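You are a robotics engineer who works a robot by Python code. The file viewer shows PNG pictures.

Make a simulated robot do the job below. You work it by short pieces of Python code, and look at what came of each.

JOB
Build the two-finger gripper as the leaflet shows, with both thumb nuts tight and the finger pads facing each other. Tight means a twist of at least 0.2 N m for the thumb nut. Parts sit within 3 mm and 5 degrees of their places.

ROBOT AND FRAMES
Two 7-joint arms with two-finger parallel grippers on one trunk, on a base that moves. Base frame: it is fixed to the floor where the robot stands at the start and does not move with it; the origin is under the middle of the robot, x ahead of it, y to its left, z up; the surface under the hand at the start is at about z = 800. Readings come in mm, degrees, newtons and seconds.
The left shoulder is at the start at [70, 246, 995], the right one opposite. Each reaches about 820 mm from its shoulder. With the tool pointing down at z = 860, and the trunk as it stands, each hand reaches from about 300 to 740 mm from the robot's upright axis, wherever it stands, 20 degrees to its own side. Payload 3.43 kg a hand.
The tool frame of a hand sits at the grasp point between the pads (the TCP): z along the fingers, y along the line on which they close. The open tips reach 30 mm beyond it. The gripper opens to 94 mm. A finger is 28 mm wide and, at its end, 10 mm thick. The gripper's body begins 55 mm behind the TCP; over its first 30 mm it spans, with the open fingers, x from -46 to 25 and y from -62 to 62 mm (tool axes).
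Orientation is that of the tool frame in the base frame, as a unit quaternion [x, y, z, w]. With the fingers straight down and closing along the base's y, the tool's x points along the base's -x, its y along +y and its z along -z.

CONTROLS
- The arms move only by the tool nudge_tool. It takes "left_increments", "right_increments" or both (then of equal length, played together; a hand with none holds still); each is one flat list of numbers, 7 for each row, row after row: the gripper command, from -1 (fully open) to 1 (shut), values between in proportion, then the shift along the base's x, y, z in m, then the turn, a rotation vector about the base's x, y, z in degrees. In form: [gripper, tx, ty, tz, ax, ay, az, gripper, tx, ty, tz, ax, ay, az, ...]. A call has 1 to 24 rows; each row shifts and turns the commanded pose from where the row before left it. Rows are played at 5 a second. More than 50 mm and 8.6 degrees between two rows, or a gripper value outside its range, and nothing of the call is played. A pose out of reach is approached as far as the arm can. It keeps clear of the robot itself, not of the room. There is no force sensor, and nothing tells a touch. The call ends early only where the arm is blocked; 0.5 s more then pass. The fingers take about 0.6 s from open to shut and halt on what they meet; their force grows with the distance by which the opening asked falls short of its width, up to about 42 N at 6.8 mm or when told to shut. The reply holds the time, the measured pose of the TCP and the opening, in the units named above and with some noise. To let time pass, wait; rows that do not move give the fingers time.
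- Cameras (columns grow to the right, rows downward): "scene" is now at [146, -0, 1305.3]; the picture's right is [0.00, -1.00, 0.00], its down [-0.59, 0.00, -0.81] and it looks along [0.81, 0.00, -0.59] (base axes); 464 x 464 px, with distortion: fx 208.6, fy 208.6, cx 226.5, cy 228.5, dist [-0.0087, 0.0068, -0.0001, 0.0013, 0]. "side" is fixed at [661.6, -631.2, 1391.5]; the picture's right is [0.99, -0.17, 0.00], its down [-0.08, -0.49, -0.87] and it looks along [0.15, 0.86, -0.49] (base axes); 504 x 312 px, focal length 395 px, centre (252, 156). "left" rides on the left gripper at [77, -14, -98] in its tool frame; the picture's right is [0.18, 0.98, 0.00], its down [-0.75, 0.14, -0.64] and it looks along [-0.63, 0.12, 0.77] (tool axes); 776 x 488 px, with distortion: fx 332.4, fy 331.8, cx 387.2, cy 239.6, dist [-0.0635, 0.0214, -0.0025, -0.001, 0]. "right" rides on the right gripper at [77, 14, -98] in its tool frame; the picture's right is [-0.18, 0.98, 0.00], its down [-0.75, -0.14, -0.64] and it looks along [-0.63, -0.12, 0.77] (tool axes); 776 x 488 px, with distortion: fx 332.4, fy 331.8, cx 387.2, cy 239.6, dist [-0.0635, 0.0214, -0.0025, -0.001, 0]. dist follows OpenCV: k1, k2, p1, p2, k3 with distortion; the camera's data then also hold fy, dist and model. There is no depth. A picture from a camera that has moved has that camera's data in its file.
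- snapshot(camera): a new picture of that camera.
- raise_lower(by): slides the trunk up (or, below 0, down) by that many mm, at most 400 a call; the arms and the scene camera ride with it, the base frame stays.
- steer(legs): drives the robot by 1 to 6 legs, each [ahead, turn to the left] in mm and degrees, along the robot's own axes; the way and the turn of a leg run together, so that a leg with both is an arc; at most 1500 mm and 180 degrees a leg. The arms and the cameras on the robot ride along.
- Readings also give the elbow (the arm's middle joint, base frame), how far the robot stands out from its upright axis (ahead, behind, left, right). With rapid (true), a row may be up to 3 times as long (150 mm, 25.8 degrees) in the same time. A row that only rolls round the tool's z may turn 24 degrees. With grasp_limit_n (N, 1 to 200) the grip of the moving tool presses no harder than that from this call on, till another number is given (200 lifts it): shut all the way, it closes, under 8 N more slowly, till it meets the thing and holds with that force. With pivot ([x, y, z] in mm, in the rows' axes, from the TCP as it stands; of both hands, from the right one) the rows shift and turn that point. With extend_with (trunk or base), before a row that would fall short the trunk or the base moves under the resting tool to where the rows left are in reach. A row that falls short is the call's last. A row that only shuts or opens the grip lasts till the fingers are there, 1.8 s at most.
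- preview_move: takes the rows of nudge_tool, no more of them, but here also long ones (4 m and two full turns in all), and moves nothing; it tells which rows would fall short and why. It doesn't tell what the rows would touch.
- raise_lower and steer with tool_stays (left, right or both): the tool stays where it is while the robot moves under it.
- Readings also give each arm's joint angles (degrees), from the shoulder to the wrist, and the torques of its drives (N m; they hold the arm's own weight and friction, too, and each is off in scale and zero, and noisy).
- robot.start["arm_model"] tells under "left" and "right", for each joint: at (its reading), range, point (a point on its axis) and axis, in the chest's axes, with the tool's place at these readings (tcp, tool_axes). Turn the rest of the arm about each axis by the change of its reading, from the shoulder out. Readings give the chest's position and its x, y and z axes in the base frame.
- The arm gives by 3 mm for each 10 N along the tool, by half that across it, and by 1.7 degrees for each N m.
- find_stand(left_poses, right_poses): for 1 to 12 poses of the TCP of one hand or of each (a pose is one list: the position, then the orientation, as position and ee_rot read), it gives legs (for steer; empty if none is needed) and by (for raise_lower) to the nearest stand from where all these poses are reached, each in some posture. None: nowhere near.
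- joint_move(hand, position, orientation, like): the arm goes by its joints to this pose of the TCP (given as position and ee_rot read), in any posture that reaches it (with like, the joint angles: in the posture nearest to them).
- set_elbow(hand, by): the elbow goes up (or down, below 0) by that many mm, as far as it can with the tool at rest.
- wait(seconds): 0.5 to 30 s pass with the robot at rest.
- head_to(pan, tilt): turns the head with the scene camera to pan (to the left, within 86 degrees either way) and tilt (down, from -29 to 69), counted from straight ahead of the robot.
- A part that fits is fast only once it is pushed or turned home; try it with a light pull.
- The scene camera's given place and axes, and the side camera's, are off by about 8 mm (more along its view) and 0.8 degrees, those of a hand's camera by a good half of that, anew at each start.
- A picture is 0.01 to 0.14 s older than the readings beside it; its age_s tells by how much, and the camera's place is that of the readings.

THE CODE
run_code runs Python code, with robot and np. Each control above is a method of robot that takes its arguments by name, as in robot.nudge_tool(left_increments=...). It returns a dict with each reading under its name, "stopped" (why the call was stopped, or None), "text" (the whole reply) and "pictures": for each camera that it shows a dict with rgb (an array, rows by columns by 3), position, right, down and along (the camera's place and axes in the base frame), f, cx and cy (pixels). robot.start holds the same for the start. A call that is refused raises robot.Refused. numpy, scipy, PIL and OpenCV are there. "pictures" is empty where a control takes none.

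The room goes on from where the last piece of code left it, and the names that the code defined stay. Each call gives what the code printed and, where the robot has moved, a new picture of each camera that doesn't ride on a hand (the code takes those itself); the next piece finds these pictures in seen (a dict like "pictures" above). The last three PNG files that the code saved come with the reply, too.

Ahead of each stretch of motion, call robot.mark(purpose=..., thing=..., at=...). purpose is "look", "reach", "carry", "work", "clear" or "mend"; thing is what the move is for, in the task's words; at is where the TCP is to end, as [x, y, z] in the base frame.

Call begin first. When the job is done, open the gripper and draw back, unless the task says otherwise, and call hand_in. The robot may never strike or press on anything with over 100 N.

Request:
begin()

```text
The code runs in /workdir/runs/start0.
clock: 0.0
left_position: [521.4, 178.9, 1048.4]
left_ee_rot: [0.0, 1.0, 0.0, 0.0]
left_finger_gap: 94.1
left_joint angles: [160.6, 0.7, 11.7, 80.0, 25.1, -97.4, 41.1]
left_joint torques: [14.94, 1.06, 0.29, -9.45, -0.05, 0.0, 0.2]
left_elbow: [193.2, 246.4, 1259.9]
right_position: [396.0, -153.2, 1067.3]
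right_ee_rot: [0.0, 1.0, -0.001, 0.0]
right_finger_gap: 94.0
right_joint angles: [154.5, 39.5, 59.7, 105.2, 99.3, 116.7, -164.6]
right_joint torques: [10.53, -1.53, 4.34, -6.01, 0.1, 0.01, -0.19]
right_elbow: [188.6, -411.2, 1203.2]
trunk travel left (down, up): [-575.0, 265.0]
robot x, y, heading: [-2.6, -1.6, 0.2]
stands out: [582.0, 272.0, 309.0, 487.0]
chest position: [0.7, 0.2, 993.7]
chest axes: [[1.0, 0.0, -0.0001], [0.0, 1.0, 0.0], [0.0001, 0.0, 1.0]]
head pan, tilt: [0.0, 36.2]
at 0 s; pictures: scene, side
```

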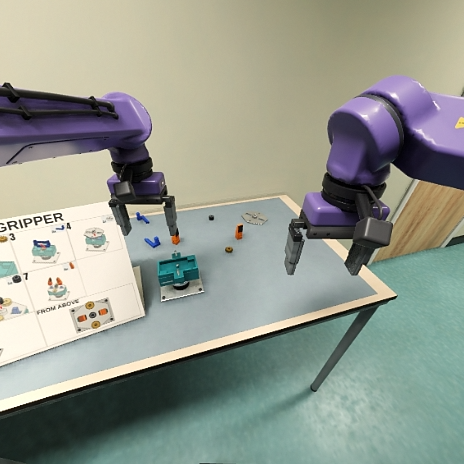

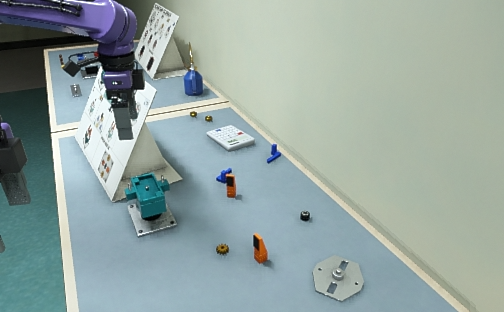

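```python
from PIL import Image
import cv2, json
print(robot.start.keys())
def save(p,name,scale=1):
    im=Image.fromarray(p['rgb'])
    if scale!=1: im=im.resize((int(im.width*scale),int(im.height*scale)),Image.LANCZOS)
    im.save(name)
P={}
for c in ['left','right','scene','side']:
    r=robot.snapshot(camera=c)
    P[c]=r['pictures'][c]
    print(c,{k:v for k,v in P[c].items() if k!='rgb'})
print(r['text'])
print(robot.start['arm_model'])
save(P['left'],'l.png',2);save(P['right'],'r.png',2);save(P['scene'],'s.png',3)
```

```text
dict_keys(['stopped', 'text', 'clock', 'left_position', 'left_ee_rot', 'left_finger_gap', 'left_joint angles', 'left_joint torques', 'left_elbow', 'right_position', 'right_ee_rot', 'right_finger_gap', 'right_joint angles', 'right_joint torques', 'right_elbow', 'trunk travel left (down, up)', 'robot x, y, heading', 'stands out', 'chest position', 'chest axes', 'head pan, tilt', 'pictures', 'arm_model'])
left {'position': array([ 445.3,  165.3, 1144.4]), 'right': array([-1.838e-01,  9.829e-01, -9.000e-04]), 'down': array([0.7543, 0.1417, 0.641 ]), 'along': array([ 0.6302,  0.1172, -0.7675]), 'f': 332.4, 'cx': 387.2, 'cy': 239.6, 'fy': 331.8, 'dist': array([-0.0635,  0.0214, -0.0025, -0.001 ,  0.    ]), 'model': 'radial', 'age_s': 0.045}
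right {'position': array([ 316., -139., 1164.]), 'right': array([ 1.855e-01,  9.826e-01, -5.000e-04]), 'down': array([ 0.7526, -0.1417,  0.643 ]), 'along': array([ 0.6318, -0.1197, -0.7658]), 'f': 332.4, 'cx': 387.2, 'cy': 239.6, 'fy': 331.8, 'dist': array([-0.0635,  0.0214, -0.0025, -0.001 ,  0.    ]), 'model': 'radial', 'age_s': 0.03}
scene {'position': array([ 146. ,   -0. , 1305.3]), 'right': array([ 1.e-04, -1.e+00,  0.e+00]), 'down': array([-0.5903,  0.    , -0.8072]), 'along': array([ 8.072e-01,  1.000e-04, -5.903e-01]), 'f': 208.6, 'cx': 226.5, 'cy': 228.5, 'fy': 208.6, 'dist': array([-0.0087,  0.0068, -0.0001,  0.0013,  0.    ]), 'model': 'radial', 'age_s': 0.044}
side {'position': array([ 661.6, -631.2, 1391.5]), 'right': array([ 0.9854, -0.1703,  0.    ]), 'down': array([-0.0843, -0.4877, -0.8689]), 'along': array([ 0.148 ,  0.8562, -0.4949]), 'f': 395.0, 'cx': 252.0, 'cy': 156.0, 'age_s': 0.021}
taken
{'left': {'at': [160.64, 0.71, 11.65, 79.98, 25.1, -97.42, 41.14], 'range': [[-66.0, 170.0], [-23.0, 147.0], [-147.0, 147.0], [2.0, 144.0], [-164.0, 164.0], [-164.0, 164.0], [-172.0, 172.0]], 'point': [[69.9, 177.1, 0.1], [69.9, 246.3, 0.1], [98.7, 247.4, 82.0], [193.3, 243.9, 263.7], [301.8, 224.3, 276.5], [522.1, 179.5, 241.7], [522.1, 179.5, 186.7]], 'axis': [[0.0, -1.0, 0.0], [-0.9435, 0.0, 0.3314], [-0.3314, -0.0124, -0.9434], [0.1866, 0.9793, -0.0784], [-0.9684, 0.1967, 0.1531], [-0.5699, -0.6521, 0.5], [-0.0002, -0.0001, 1.0]], 'slides': [False, False, False, False, False, False, False], 'tcp': [522.1, 179.5, 51.7], 'tool_axes': [[-1.0, 0.0001, -0.0002], [0.0001, 1.0, 0.0001], [0.0002, 0.0001, -1.0]]}, 'right': {'at': [154.51, 39.51, 59.74, 105.2, 99.35, 116.65, -164.56], 'range': [[-66.0, 170.0], [-23.0, 147.0], [-147.0, 147.0], [2.0, 144.0], [-164.0, 164.0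], [-164.0, 164.0], [-172.0, 172.0]], 'point': [[69.9, -177.0, 0.1], [69.9, -246.2, 0.1], [98.7, -301.5, 60.6], [186.5, -410.7, 210.0], [263.4, -337.0, 241.5], [395.3, -152.8, 261.2], [395.4, -152.8, 206.2]], 'axis': [[0.0, -1.0, 0.0], [0.9027, 0.0, -0.4302], [0.3319, -0.6361, 0.6965], [-0.6419, 0.3888, 0.6609], [0.58, 0.81, 0.0869], [-0.2287, 0.835, -0.5005], [0.0013, -0.0001, -1.0]], 'slides': [False, False, False, False, False, False, False], 'tcp': [395.6, -152.8, 71.2], 'tool_axes': [[-1.0, 0.0014, -0.0013], [0.0014, 1.0, -0.0001], [0.0013, -0.0001, -1.0]]}}
at 0 s; pictures: l.png, r.png, s.png
```

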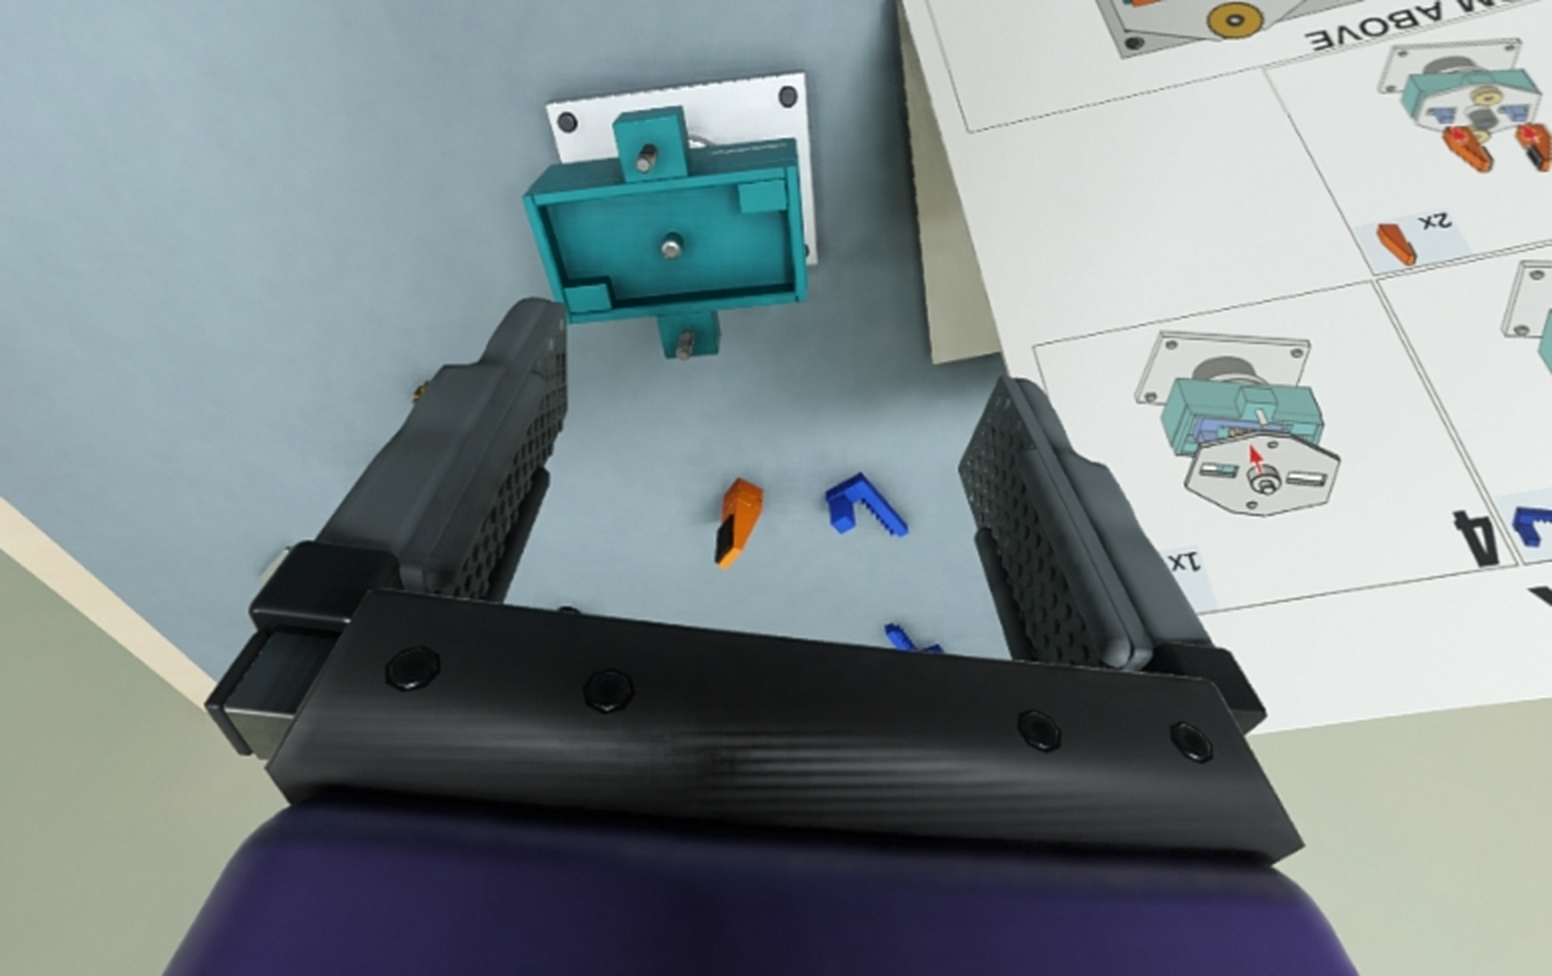

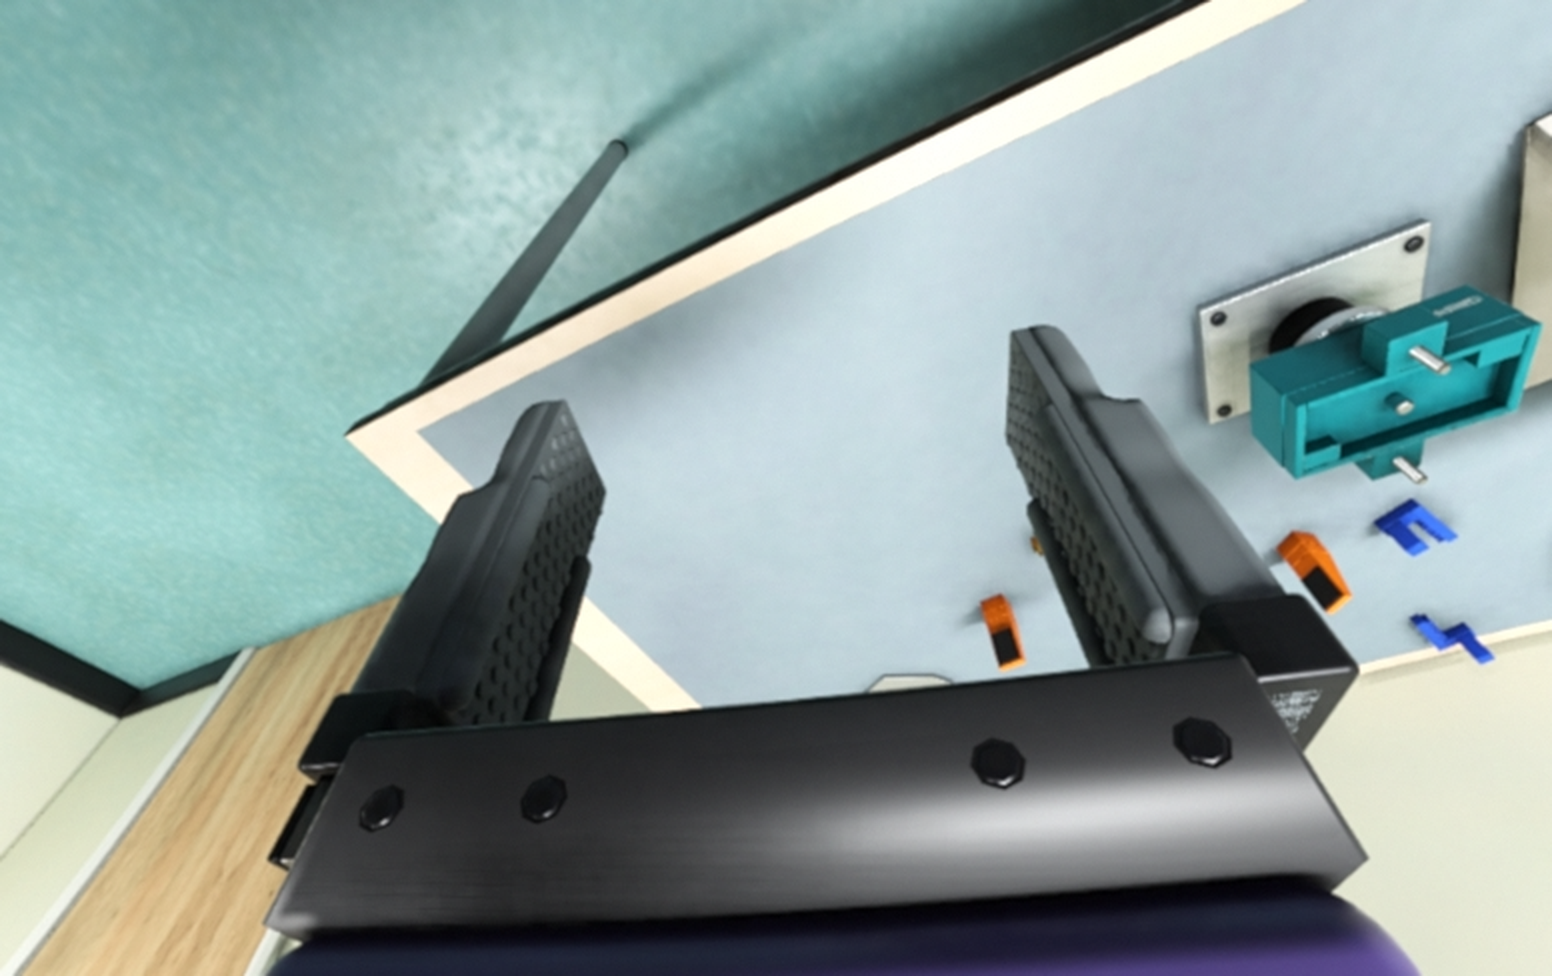

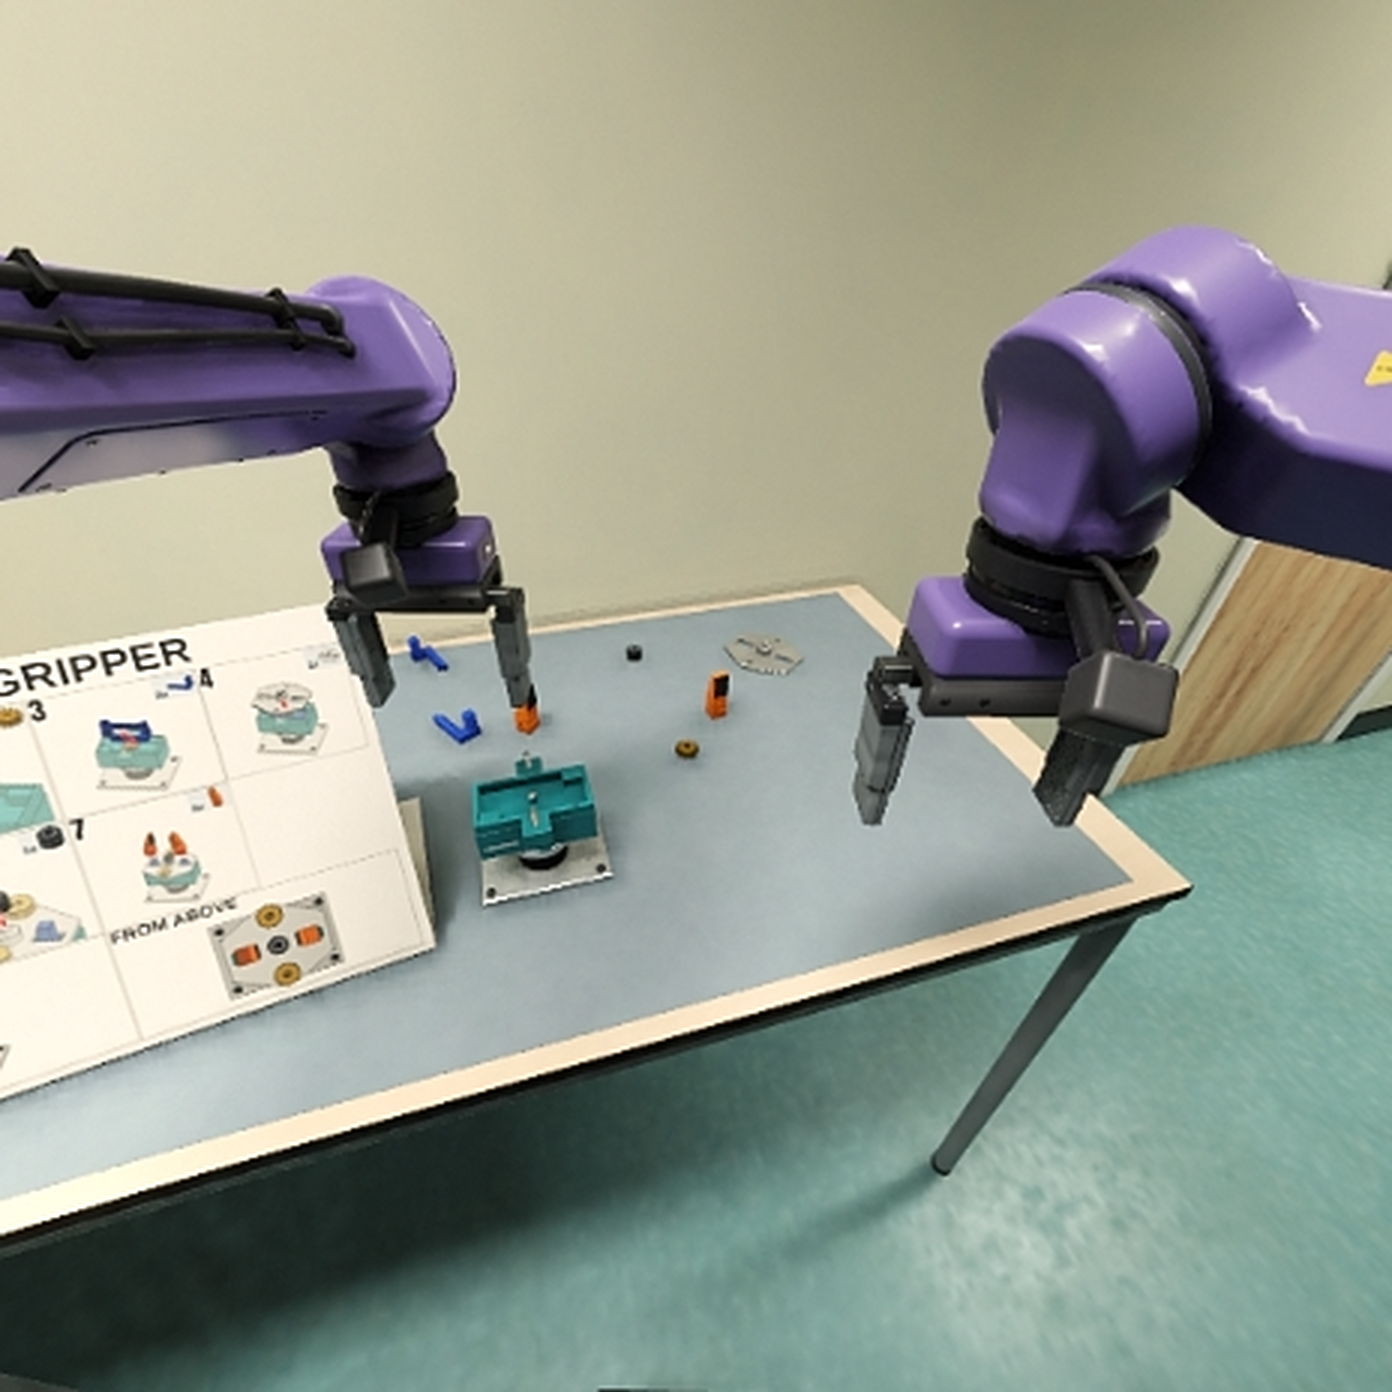

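```python
save(P['side'],'side.png',3)
robot.mark(purpose="look",thing="leaflet",at=[521,179,1048])
r=robot.head_to(pan=42,tilt=42)
print(r['text'])
p=robot.snapshot(camera='scene')['pictures']['scene']
P['scene2']=p
save(p,'s.png',3)
```

```text
clock: 1.5
left_position: [521.4, 178.9, 1048.4]
left_ee_rot: [0.0, 1.0, 0.0, 0.0]
left_finger_gap: 94.1
left_joint angles: [160.6, 0.7, 11.7, 80.0, 25.1, -97.4, 41.1]
left_joint torques: [14.74, 1.14, 0.31, -9.8, -0.08, 0.03, 0.22]
left_elbow: [193.2, 246.4, 1259.9]
right_position: [396.0, -153.2, 1067.3]
right_ee_rot: [0.0, 1.0, -0.001, 0.0]
right_finger_gap: 94.0
right_joint angles: [154.5, 39.5, 59.7, 105.2, 99.3, 116.6, -164.6]
right_joint torques: [10.3, -1.25, 4.39, -6.03, 0.11, 0.01, -0.19]
right_elbow: [188.6, -411.2, 1203.2]
trunk travel left (down, up): [-575.0, 265.0]
robot x, y, heading: [-2.6, -1.6, 0.2]
stands out: [582.0, 272.0, 309.0, 487.0]
chest position: [0.7, 0.2, 993.7]
chest axes: [[1.0, 0.0, -0.0001], [0.0, 1.0, 0.0], [0.0001, 0.0, 1.0]]
head pan, tilt: [41.9, 42.0]
at 1 s; pictures: scene, side, side.png, s.png
```

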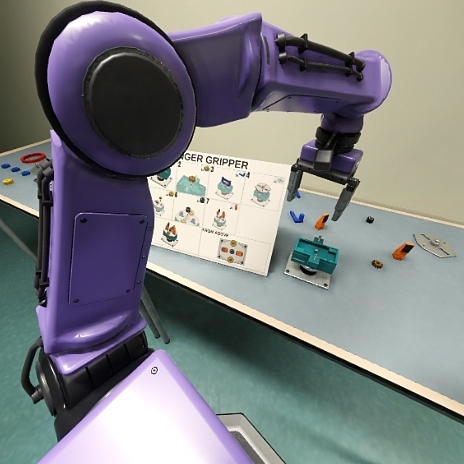

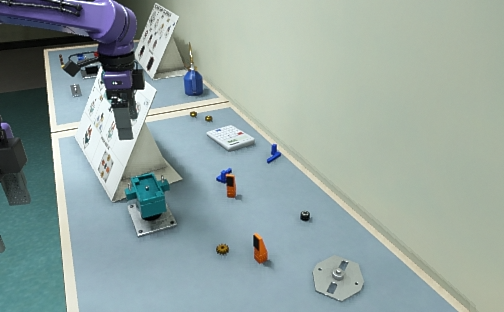

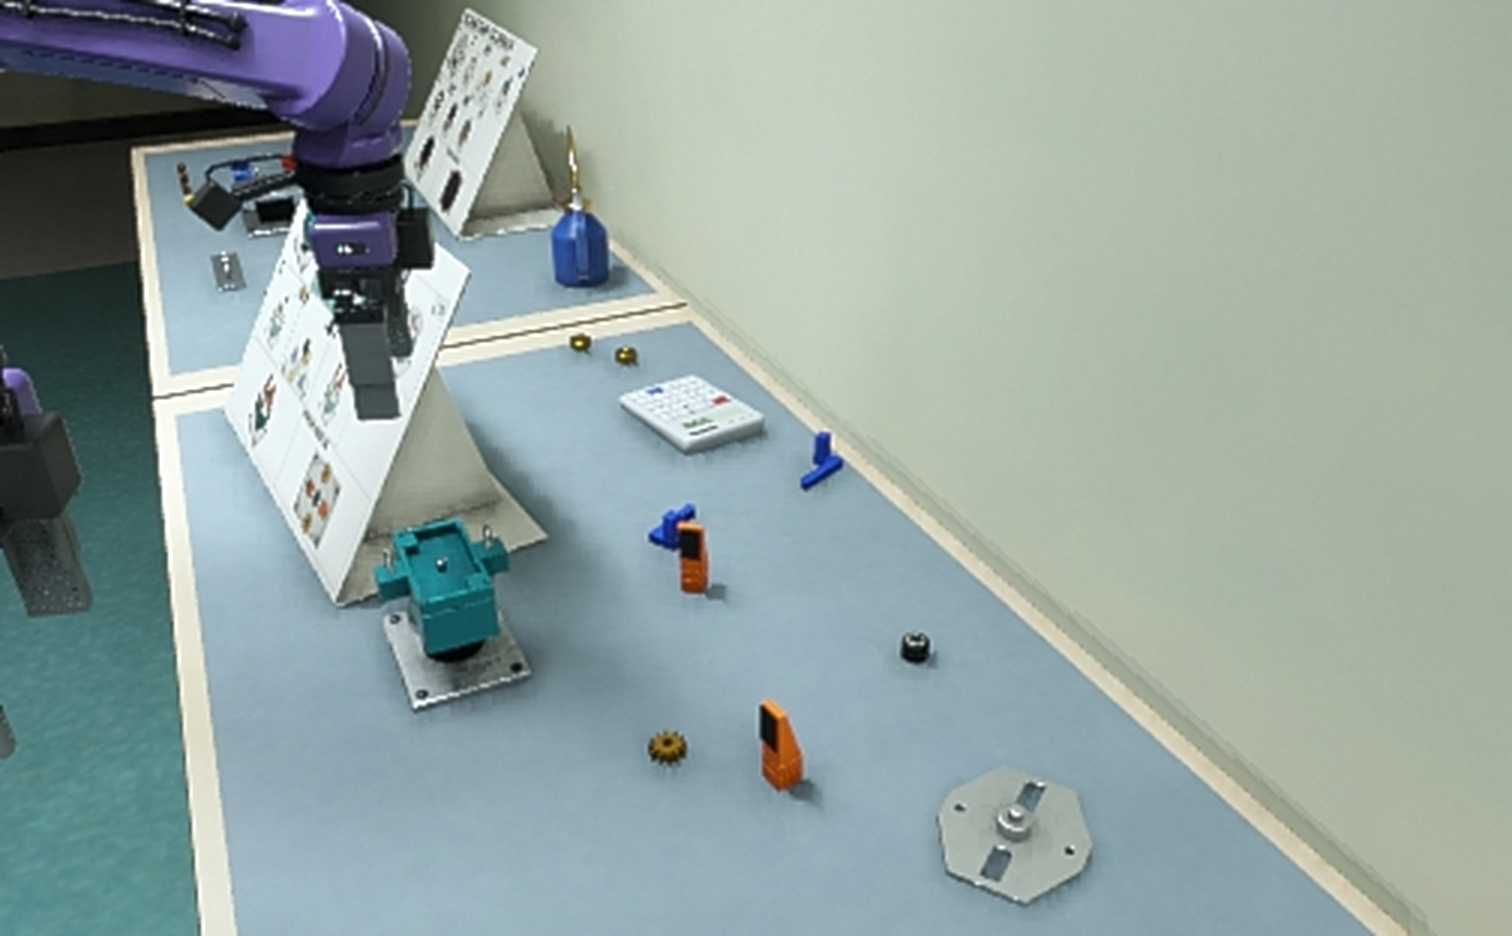

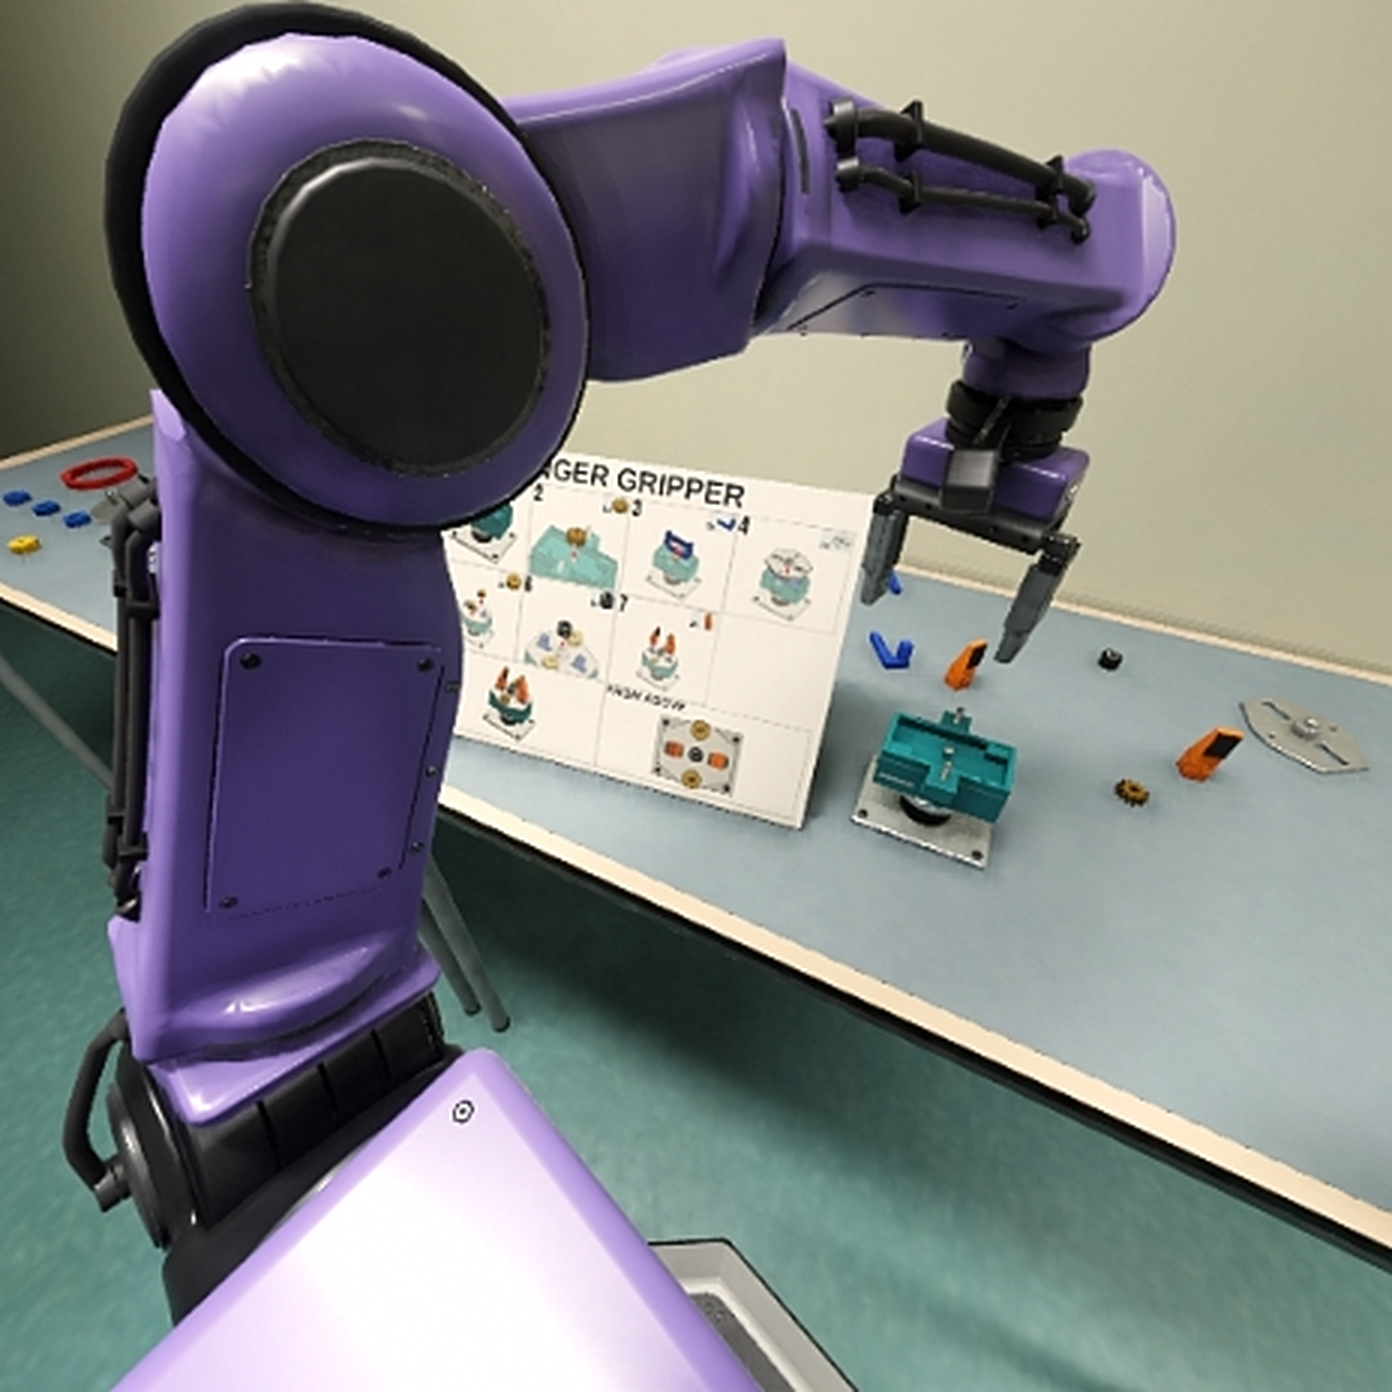

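```python
from scipy.spatial.transform import Rotation as Rot
from scipy.optimize import least_squares
np.set_printoptions(precision=2,suppress=True,linewidth=160)
def KD(p):
    K=np.array([[p['f'],0,p['cx']],[0,p.get('fy',p['f']),p['cy']],[0,0,1.]])
    D=np.array(p.get('dist',np.zeros(5)),float)
    return K,D
def RC(p):
    R=np.array([p['right'],p['down'],p['along']],float)
    U,_,V=np.linalg.svd(R); return U@V, np.array(p['position'],float)
def ray(p,uv):
    K,D=KD(p);R,C=RC(p)
    n=cv2.undistortPointsIter(np.array([[uv]],float),K,D,None,None,(3,50,1e-9))[0,0]
    d=R.T@np.array([n[0],n[1],1.]); return C,d/np.linalg.norm(d)
def onz(p,uv,z):
    C,d=ray(p,uv); return C+d*(z-C[2])/d[2]
def proj(p,X):
    K,D=KD(p);R,C=RC(p)
    X=np.atleast_2d(np.array(X,float)); Xc=(X-C)@R.T
    return cv2.projectPoints(Xc,np.zeros(3),np.zeros(3),K,D)[0][:,0]
def tri(obs):
    A=np.zeros((3,3));b=np.zeros(3);rs=[]
    for p,uv in obs:
        C,d=ray(p,uv);M=np.eye(3)-np.outer(d,d);A+=M;b+=M@C;rs.append((C,M))
    X=np.linalg.solve(A,b)
    return X,np.array([np.linalg.norm(M@(X-C)) for C,M in rs])
def u3(x,y,s=3): return ((x+.5)/s-.5,(y+.5)/s-.5)
S0,S2,SD,L0,R0=P['scene'],P['scene2'],P['side'],P['left'],P['right']
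print('pin',tri([(S0,u3(532,797)),(SD,u3(441,563)),(L0,u3(672,248,2)),(R0,u3(1404,406,2))]))
print('gear',tri([(S0,u3(686,746)),(SD,u3(667,744)),(S2,u3(1132,789))]))
print('cap',tri([(S0,u3(634,650)),(SD,u3(915,640)),(S2,u3(1110,655))]))
print('cover',tri([(S0,u3(766,646)),(SD,u3(1016,812)),(S2,u3(1312,721))]))
print('leaflet BR',tri([(S0,u3(435,946)),(SD,u3(337,603)),(S2,u3(802,828))]))
print('plate corner',tri([(S0,u3(612,877)),(SD,u3(415,708)),(S2,u3(986,866)),(R0,u3(1199,305,2)),(L0,u3(546,103,2))]))
for n,uv in dict(nut1=(580,343),nut2=(625,355),calc=(692,420),rack2=(822,470),rack1=(672,535),f1=(693,588),f2=(782,782),leafBL=(226,412),leafback=(548,538),tb1=(153,398),tb2=(686,304),tb3=(200,930),tb4=(1380,930),oil=(580,275)).items():
    print(n,onz(SD,u3(*uv),803))
for uv in [(0,1240),(1190,890),(857,585)]: print(onz(S0,u3(*uv),800))
print('leafTR', tri([(SD,u3(471,271)),(S2,u3(875,497))]))
```

```text
pin (array([550.85, 140.99, 887.15]), array([5.37, 2.07, 3.78, 5.38]))
gear (array([703.85,  -6.55, 811.92]), array([1.55, 3.66, 2.57]))
cap (array([905.22,  68.23, 818.02]), array([2.59, 4.36, 1.77]))
cover (array([ 914.48, -121.93,  823.19]), array([6.12, 6.11, 1.55]))
leaflet BR (array([451.79, 211.42, 807.17]), array([3.41, 4.58, 3.69]))
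plate corner (array([524.1 ,  69.39, 807.38]), array([5.24, 4.45, 5.73, 4.58, 4.45]))
nut1 [675.88 733.59 803.  ]
nut2 [727.89 688.07 803.  ]
calc [786.51 504.43 803.  ]
rack2 [901.4  373.82 803.  ]
rack1 [740.25 280.03 803.  ]
f1 [748.84 194.1  803.  ]
f2 [780.62 -43.21 803.  ]
leafBL [285.61 610.39 803.  ]
leafback [628.47 294.25 803.  ]
tb1 [197.55 660.77 803.  ]
tb2 [820.06 839.24 803.  ]
tb3 [ 415.75 -103.75  803.  ]
tb4 [1109.   -223.57  803.  ]
oil [685.97 973.24 803.  ]
[257.9  421.15 800.  ]
[ 510.39 -481.94  800.  ]
[1139.22 -310.    800.  ]
leafTR (array([ 591.25,  269.47, 1067.57]), array([2.08, 2.08]))
at 1 s; pictures: none, as the robot has not moved
```

```python
from scipy.spatial.transform import Slerp
import pickle,time
DOWN=Rot.from_quat([0,1,0,0])
def ori(yaw=0,tilt=0,tdir=None):
    # tool down, yawed by yaw; fingers tipped outward by tilt toward heading tdir (default: yaw)
    if tdir is None: tdir=yaw
    ax=np.array([np.sin(np.radians(tdir)),-np.cos(np.radians(tdir)),0])
    return Rot.from_rotvec(ax*np.radians(tilt))*Rot.from_euler('z',yaw,degrees=True)*DOWN
ST={'last':r}
CMD={h:[np.array(r[h+'_position'],float),Rot.from_quat(r[h+'_ee_rot']),-1.0] for h in('left','right')}
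def meas(h,r=None):
    r=r or ST['last']; return np.array(r[h+'_position'],float),Rot.from_quat(r[h+'_ee_rot'])
def resync(r,hands=('left','right')):
    ST['last']=r
    for h in hands:
        CMD[h][0],CMD[h][1]=meas(h,r)
def gv(gap): return float(np.clip(1-2*gap/94.,-1,1))
def plan(h,wps,v=38,w=7.5,ease=True,n=None,rnd=0):
    """wps: list of (pos,rot,grip); returns list of absolute (pos,rot,grip) per row"""
    pts=[tuple(CMD[h])]
    for wp in wps:
        p,R,g=(list(wp)+[None,None])[:3]
        pts.append((pts[-1][0] if p is None else np.array(p,float), pts[-1][1] if R is None else R, pts[-1][2] if g is None else g))
    cost=[]
    for a,b in zip(pts[:-1],pts[1:]):
        rv=(b[1]*a[1].inv()).as_rotvec(); ang=np.degrees(np.linalg.norm(rv))
        cost.append(max(np.linalg.norm(b[0]-a[0])/v,ang/w,1e-6))
    cum=np.r_[0,np.cumsum(cost)];T=cum[-1]
    if n is None: n=int(np.ceil(T+(1.0 if ease and T>1.01 else 0)-1e-6)); n=max(n,1)
    wt=np.ones(n)
    if ease and n>2: wt[0]=.55;wt[-1]=.45
    s=np.cumsum(wt)/wt.sum()*T
    def at(t):
        t=np.clip(t,0,T); i=min(np.searchsorted(cum,t,side='right')-1,len(cost)-1); f=np.clip((t-cum[i])/cost[i],0,1)
        a,b=pts[i],pts[i+1]
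        return a[0]+f*(b[0]-a[0]),Rot.from_rotvec(f*(b[1]*a[1].inv()).as_rotvec())*a[1],a[2]+f*(b[2]-a[2])
    out=[]
    for t in s:
        p,R,g=at(t)
        if rnd>0:
            d=min(rnd,t,T-t)
            p=np.mean([at(t+k*d)[0] for k in np.linspace(-1,1,7)],0)
        out.append((p,R,g))
    out[-1]=pts[-1]
    return out
def rows_of(h,ab):
    p0,R0_,_=CMD[h];rows=[]
    for p,R,g in ab:
        rows.append([float(np.clip(g,-1,1))]+list((p-p0)/1000)+list(np.degrees((R*R0_.inv()).as_rotvec())));p0,R0_=p,R
    return rows
def flat(rows): return [float(x) for r_ in rows for x in r_]
def play(abs_by_hand,quiet=False,**kw):
    n=max(len(a) for a in abs_by_hand.values())
    A={h:list(a)+[a[-1]]*(n-len(a)) for h,a in abs_by_hand.items()}
    for i in range(0,n,24):
        args={h+'_increments':flat(rows_of(h,a[i:i+24])) for h,a in A.items()}
        r=robot.nudge_tool(**args,**kw); ST['last']=r
        for h,a in A.items(): CMD[h]=list(a[i:i+24][-1])
        if r['stopped']:
            print('STOPPED',r['stopped']); print(r['text']); break
    if not quiet:
        for h in A: rep(h)
    return r
def rep(h):
    r=ST['last'];p,R=meas(h)
    print(h,'t',r['clock'],'pos',p,'err',p-CMD[h][0],'rerr',np.degrees((R*CMD[h][1].inv()).as_rotvec()),'gap',r[h+'_finger_gap'],'\n   q',r[h+'_joint angles'],'tq',r[h+'_joint torques'],'elb',r[h+'_elbow'])
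def go(h,wps,v=38,w=7.5,ease=True,n=None,rnd=0,quiet=False,**kw): return play({h:plan(h,wps,v,w,ease,n,rnd)},quiet=quiet,**kw)
def prev(h,wps,**k):
    ab=plan(h,wps,**k)
    if len(ab)>24: ab=[ab[i] for i in np.unique(np.linspace(0,len(ab)-1,24).round().astype(int))]
    r=robot.preview_move(**{h+'_increments':flat(rows_of(h,ab))}); print(r['text']); return r
LOG=[]
def snap(c,name=None,n=1):
    r=robot.snapshot(camera=c);p=dict(r['pictures'][c])
    if n>1:
        acc=p['rgb'].astype(float)
        for i in range(n-1): acc+=robot.snapshot(camera=c)['pictures'][c]['rgb']
        p['rgb']=(acc/n+.5).astype(np.uint8)
    p['cam']=c;p['rd']={k:v for k,v in ST['last'].items() if k not in('pictures','text')}
    if name: P[name]=p
    return p
def crop(p,box,name,s=4,rot=False):
    im=Image.fromarray(p['rgb']).crop(box); im=im.resize((im.width*s,im.height*s),Image.BICUBIC)
    if rot: im=im.rotate(180)
    im.save(name)
prev('left',[((440,260,1060),ori(6,12)),((398,413,1053),ori(14.5,30))])
print(onz(S2,u3(728,1240),300),onz(S2,u3(728,1240),200),onz(S0,u3(600,1390),300),onz(S0,u3(600,1390),200))
print(tri([(S2,u3(728,1240)),(S0,u3(600,1390))]))
for X in [(901,374,830),(914,-122,830)]:
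    pose=list(X)+list(ori(15).as_quat())
    print(robot.find_stand(left_poses=[pose])['text']); print(robot.find_stand(right_poses=[pose])['text'])
```

```text
every row is in reach
[239.38  94.31 300.  ] [251.55  97.65 200.  ] [242.06  87.51 300.  ] [251.61  96.22 200.  ]
(array([253.97,  98.26, 177.94]), array([0.28, 0.28]))
legs: [[0.0, -11.3], [382.4, 0.0], [0.0, 11.3]]
by: 0.0
legs: [[0.0, 45.0], [424.3, 0.0], [0.0, -15.0]]
by: 100.0
legs: [[0.0, -36.9], [375.0, 0.0], [0.0, 21.9]]
by: 0.0
legs: [[300.0, 0.0], [0.0, 15.0]]
by: 0.0
at 1 s; pictures: scene, side
```

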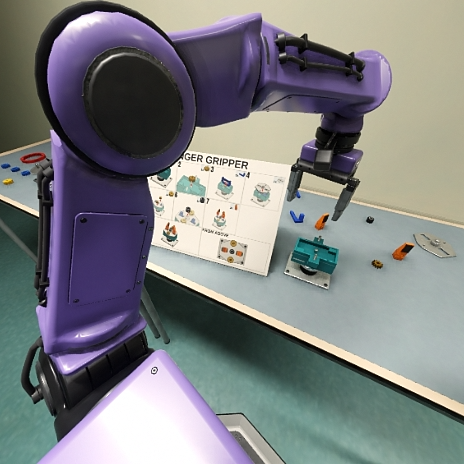

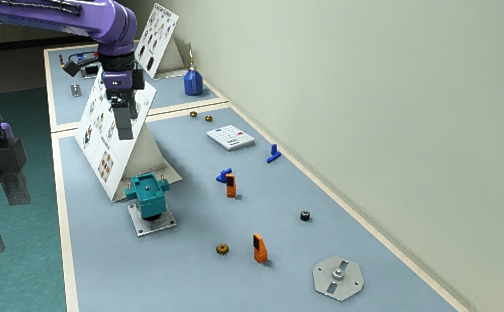

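```python
snap('left','L0',4);snap('right','R0',4)
robot.mark(purpose="look",thing="leaflet",at=[398,413,1053])
go('left',[((450,260,1060),ori(6,12)),((398,413,1053),ori(14.5,30))],rnd=1)
p=snap('left','Lleaf',4)
crop(p,(0,0,776,488),'l.png',2,True)
crop(p,(200,0,580,300),'l2.png',4,True)
```

```text
left t 3.9 pos [ 397.5  415.5 1051.6] err [-0.5  2.5 -1.4] rerr [-0.28 -0.18 -0.07] gap 94.1 
   q [170.8, 92.4, 53.1, 122.6, -39.1, -135.7, 93.6] tq [7.36, -11.39, 5.84, -4.07, -0.29, -0.08, 0.23] elb [86.1, 536.9, 1004.9]
at 4 s; pictures: scene, side, l.png, l2.png
```

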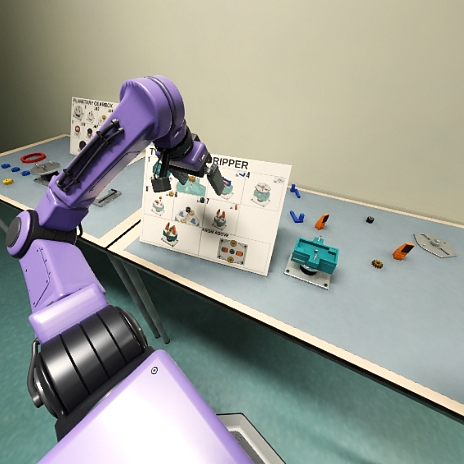

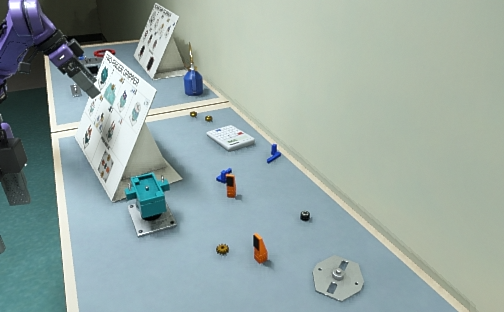

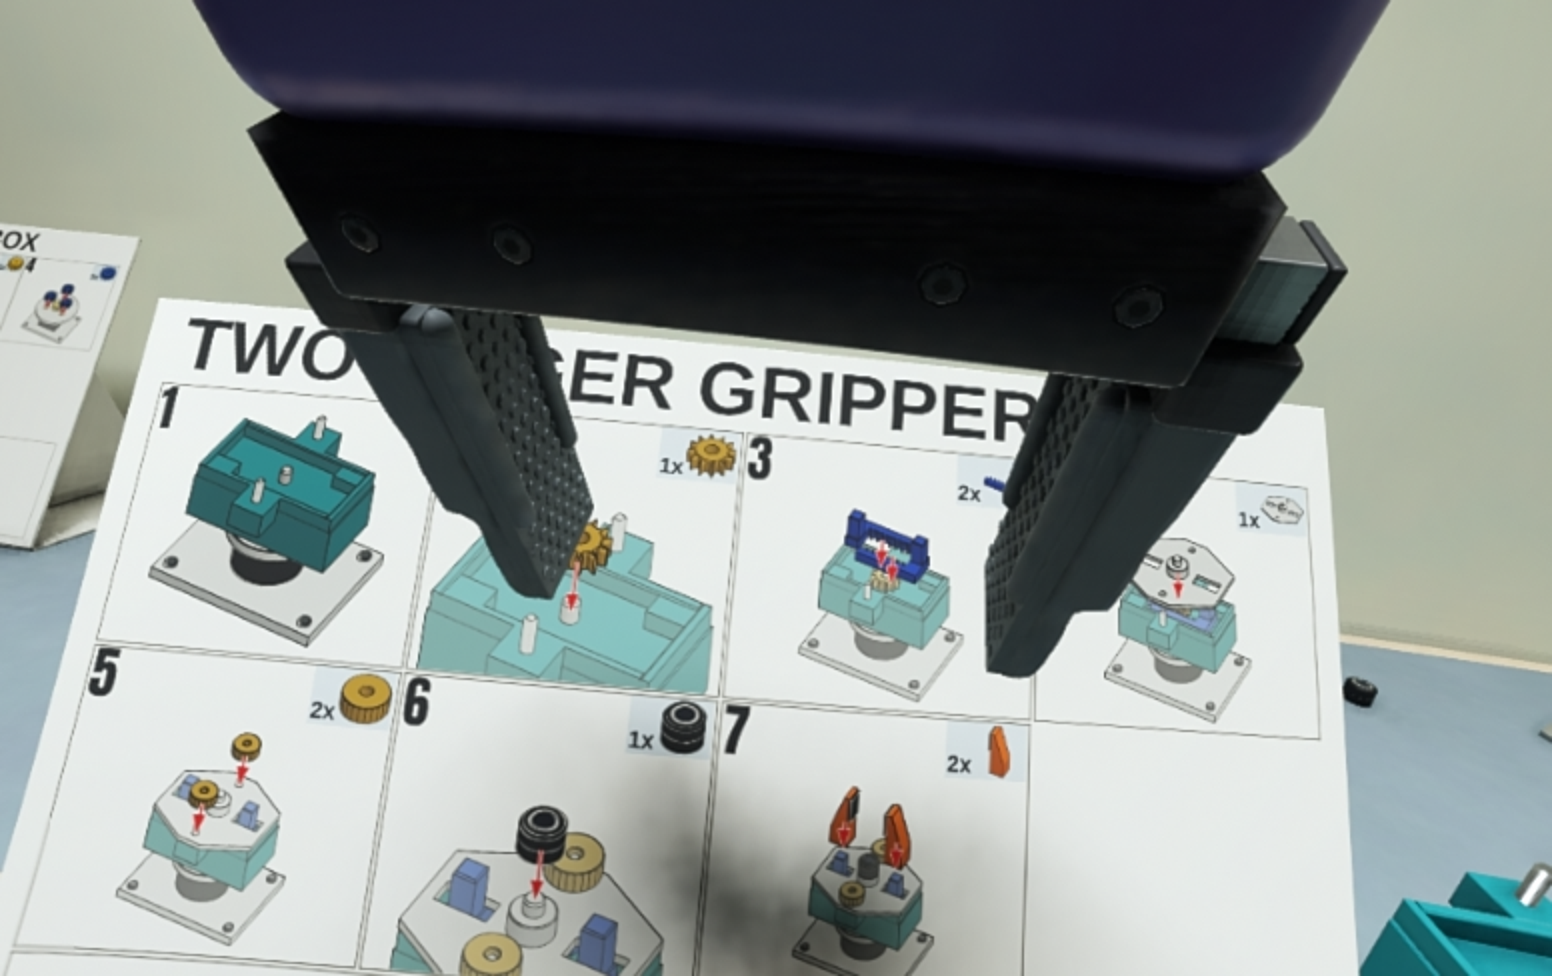

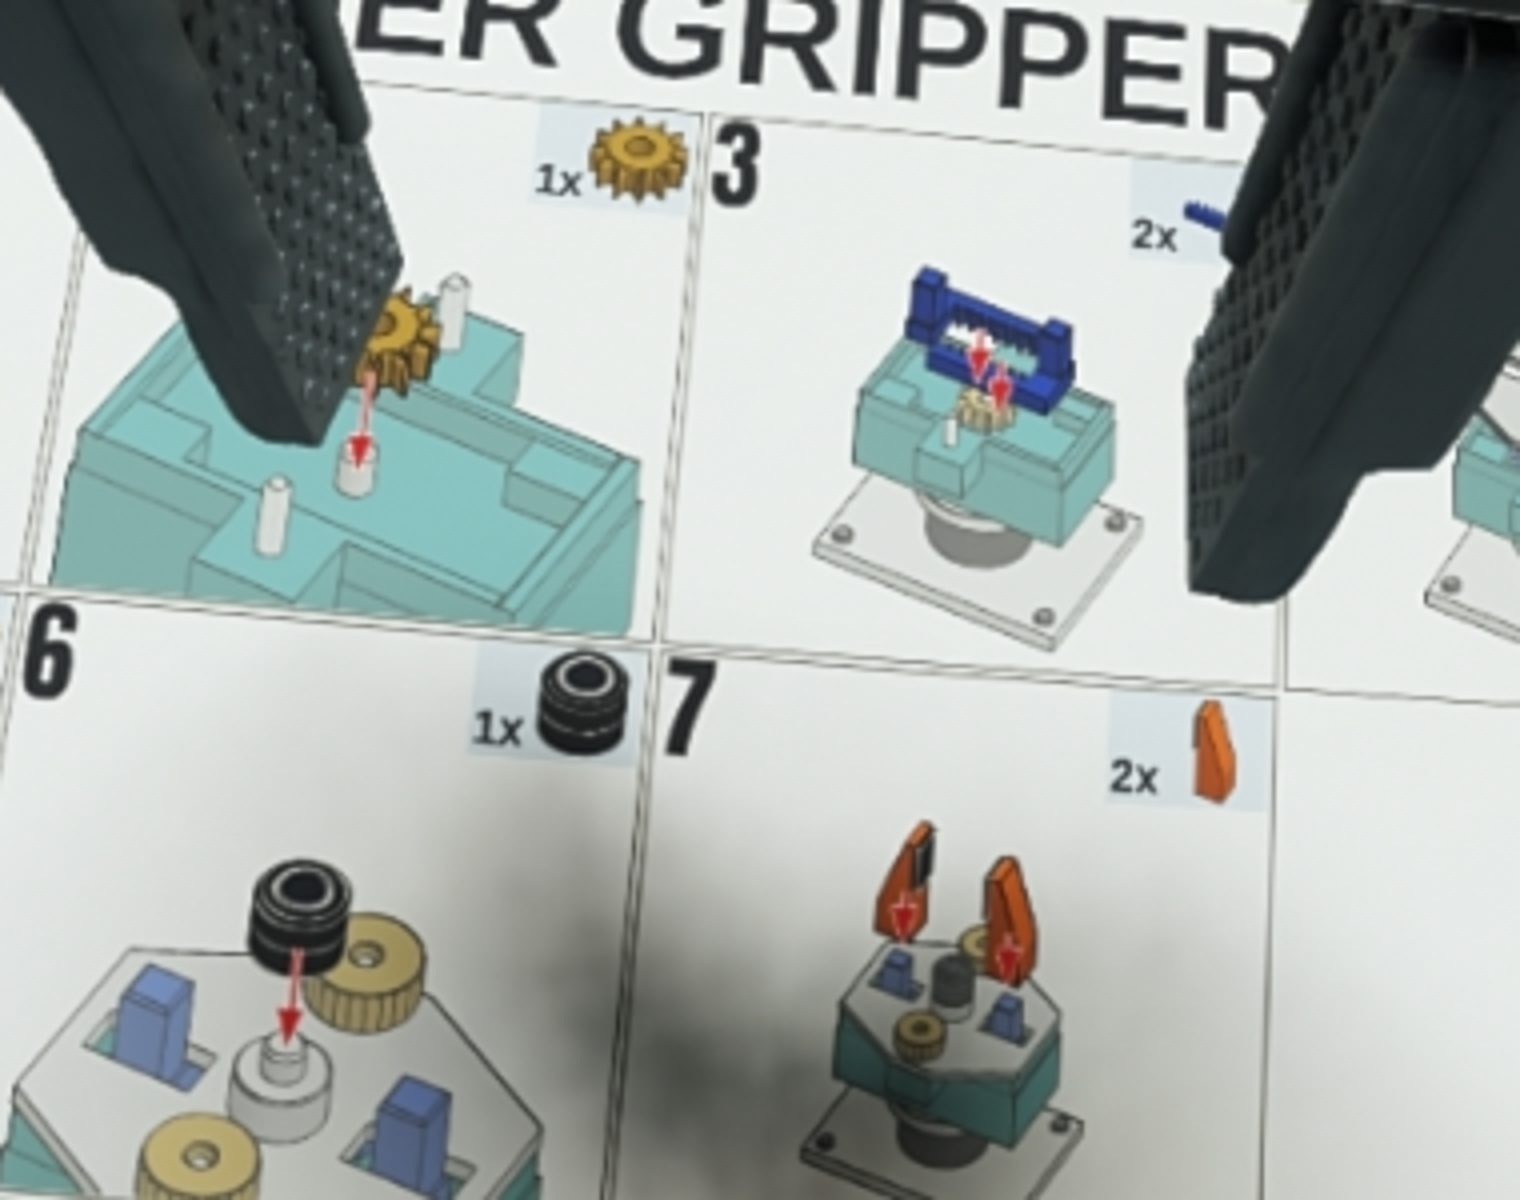

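```python
p=P['Lleaf']
crop(p,(285,130,385,240),'a.png',10,True)
crop(p,(295,0,390,100),'b.png',10,True)
crop(p,(430,0,720,130),'c.png',5,True)
```

```text
at 4 s; pictures: a.png, b.png, c.png
```

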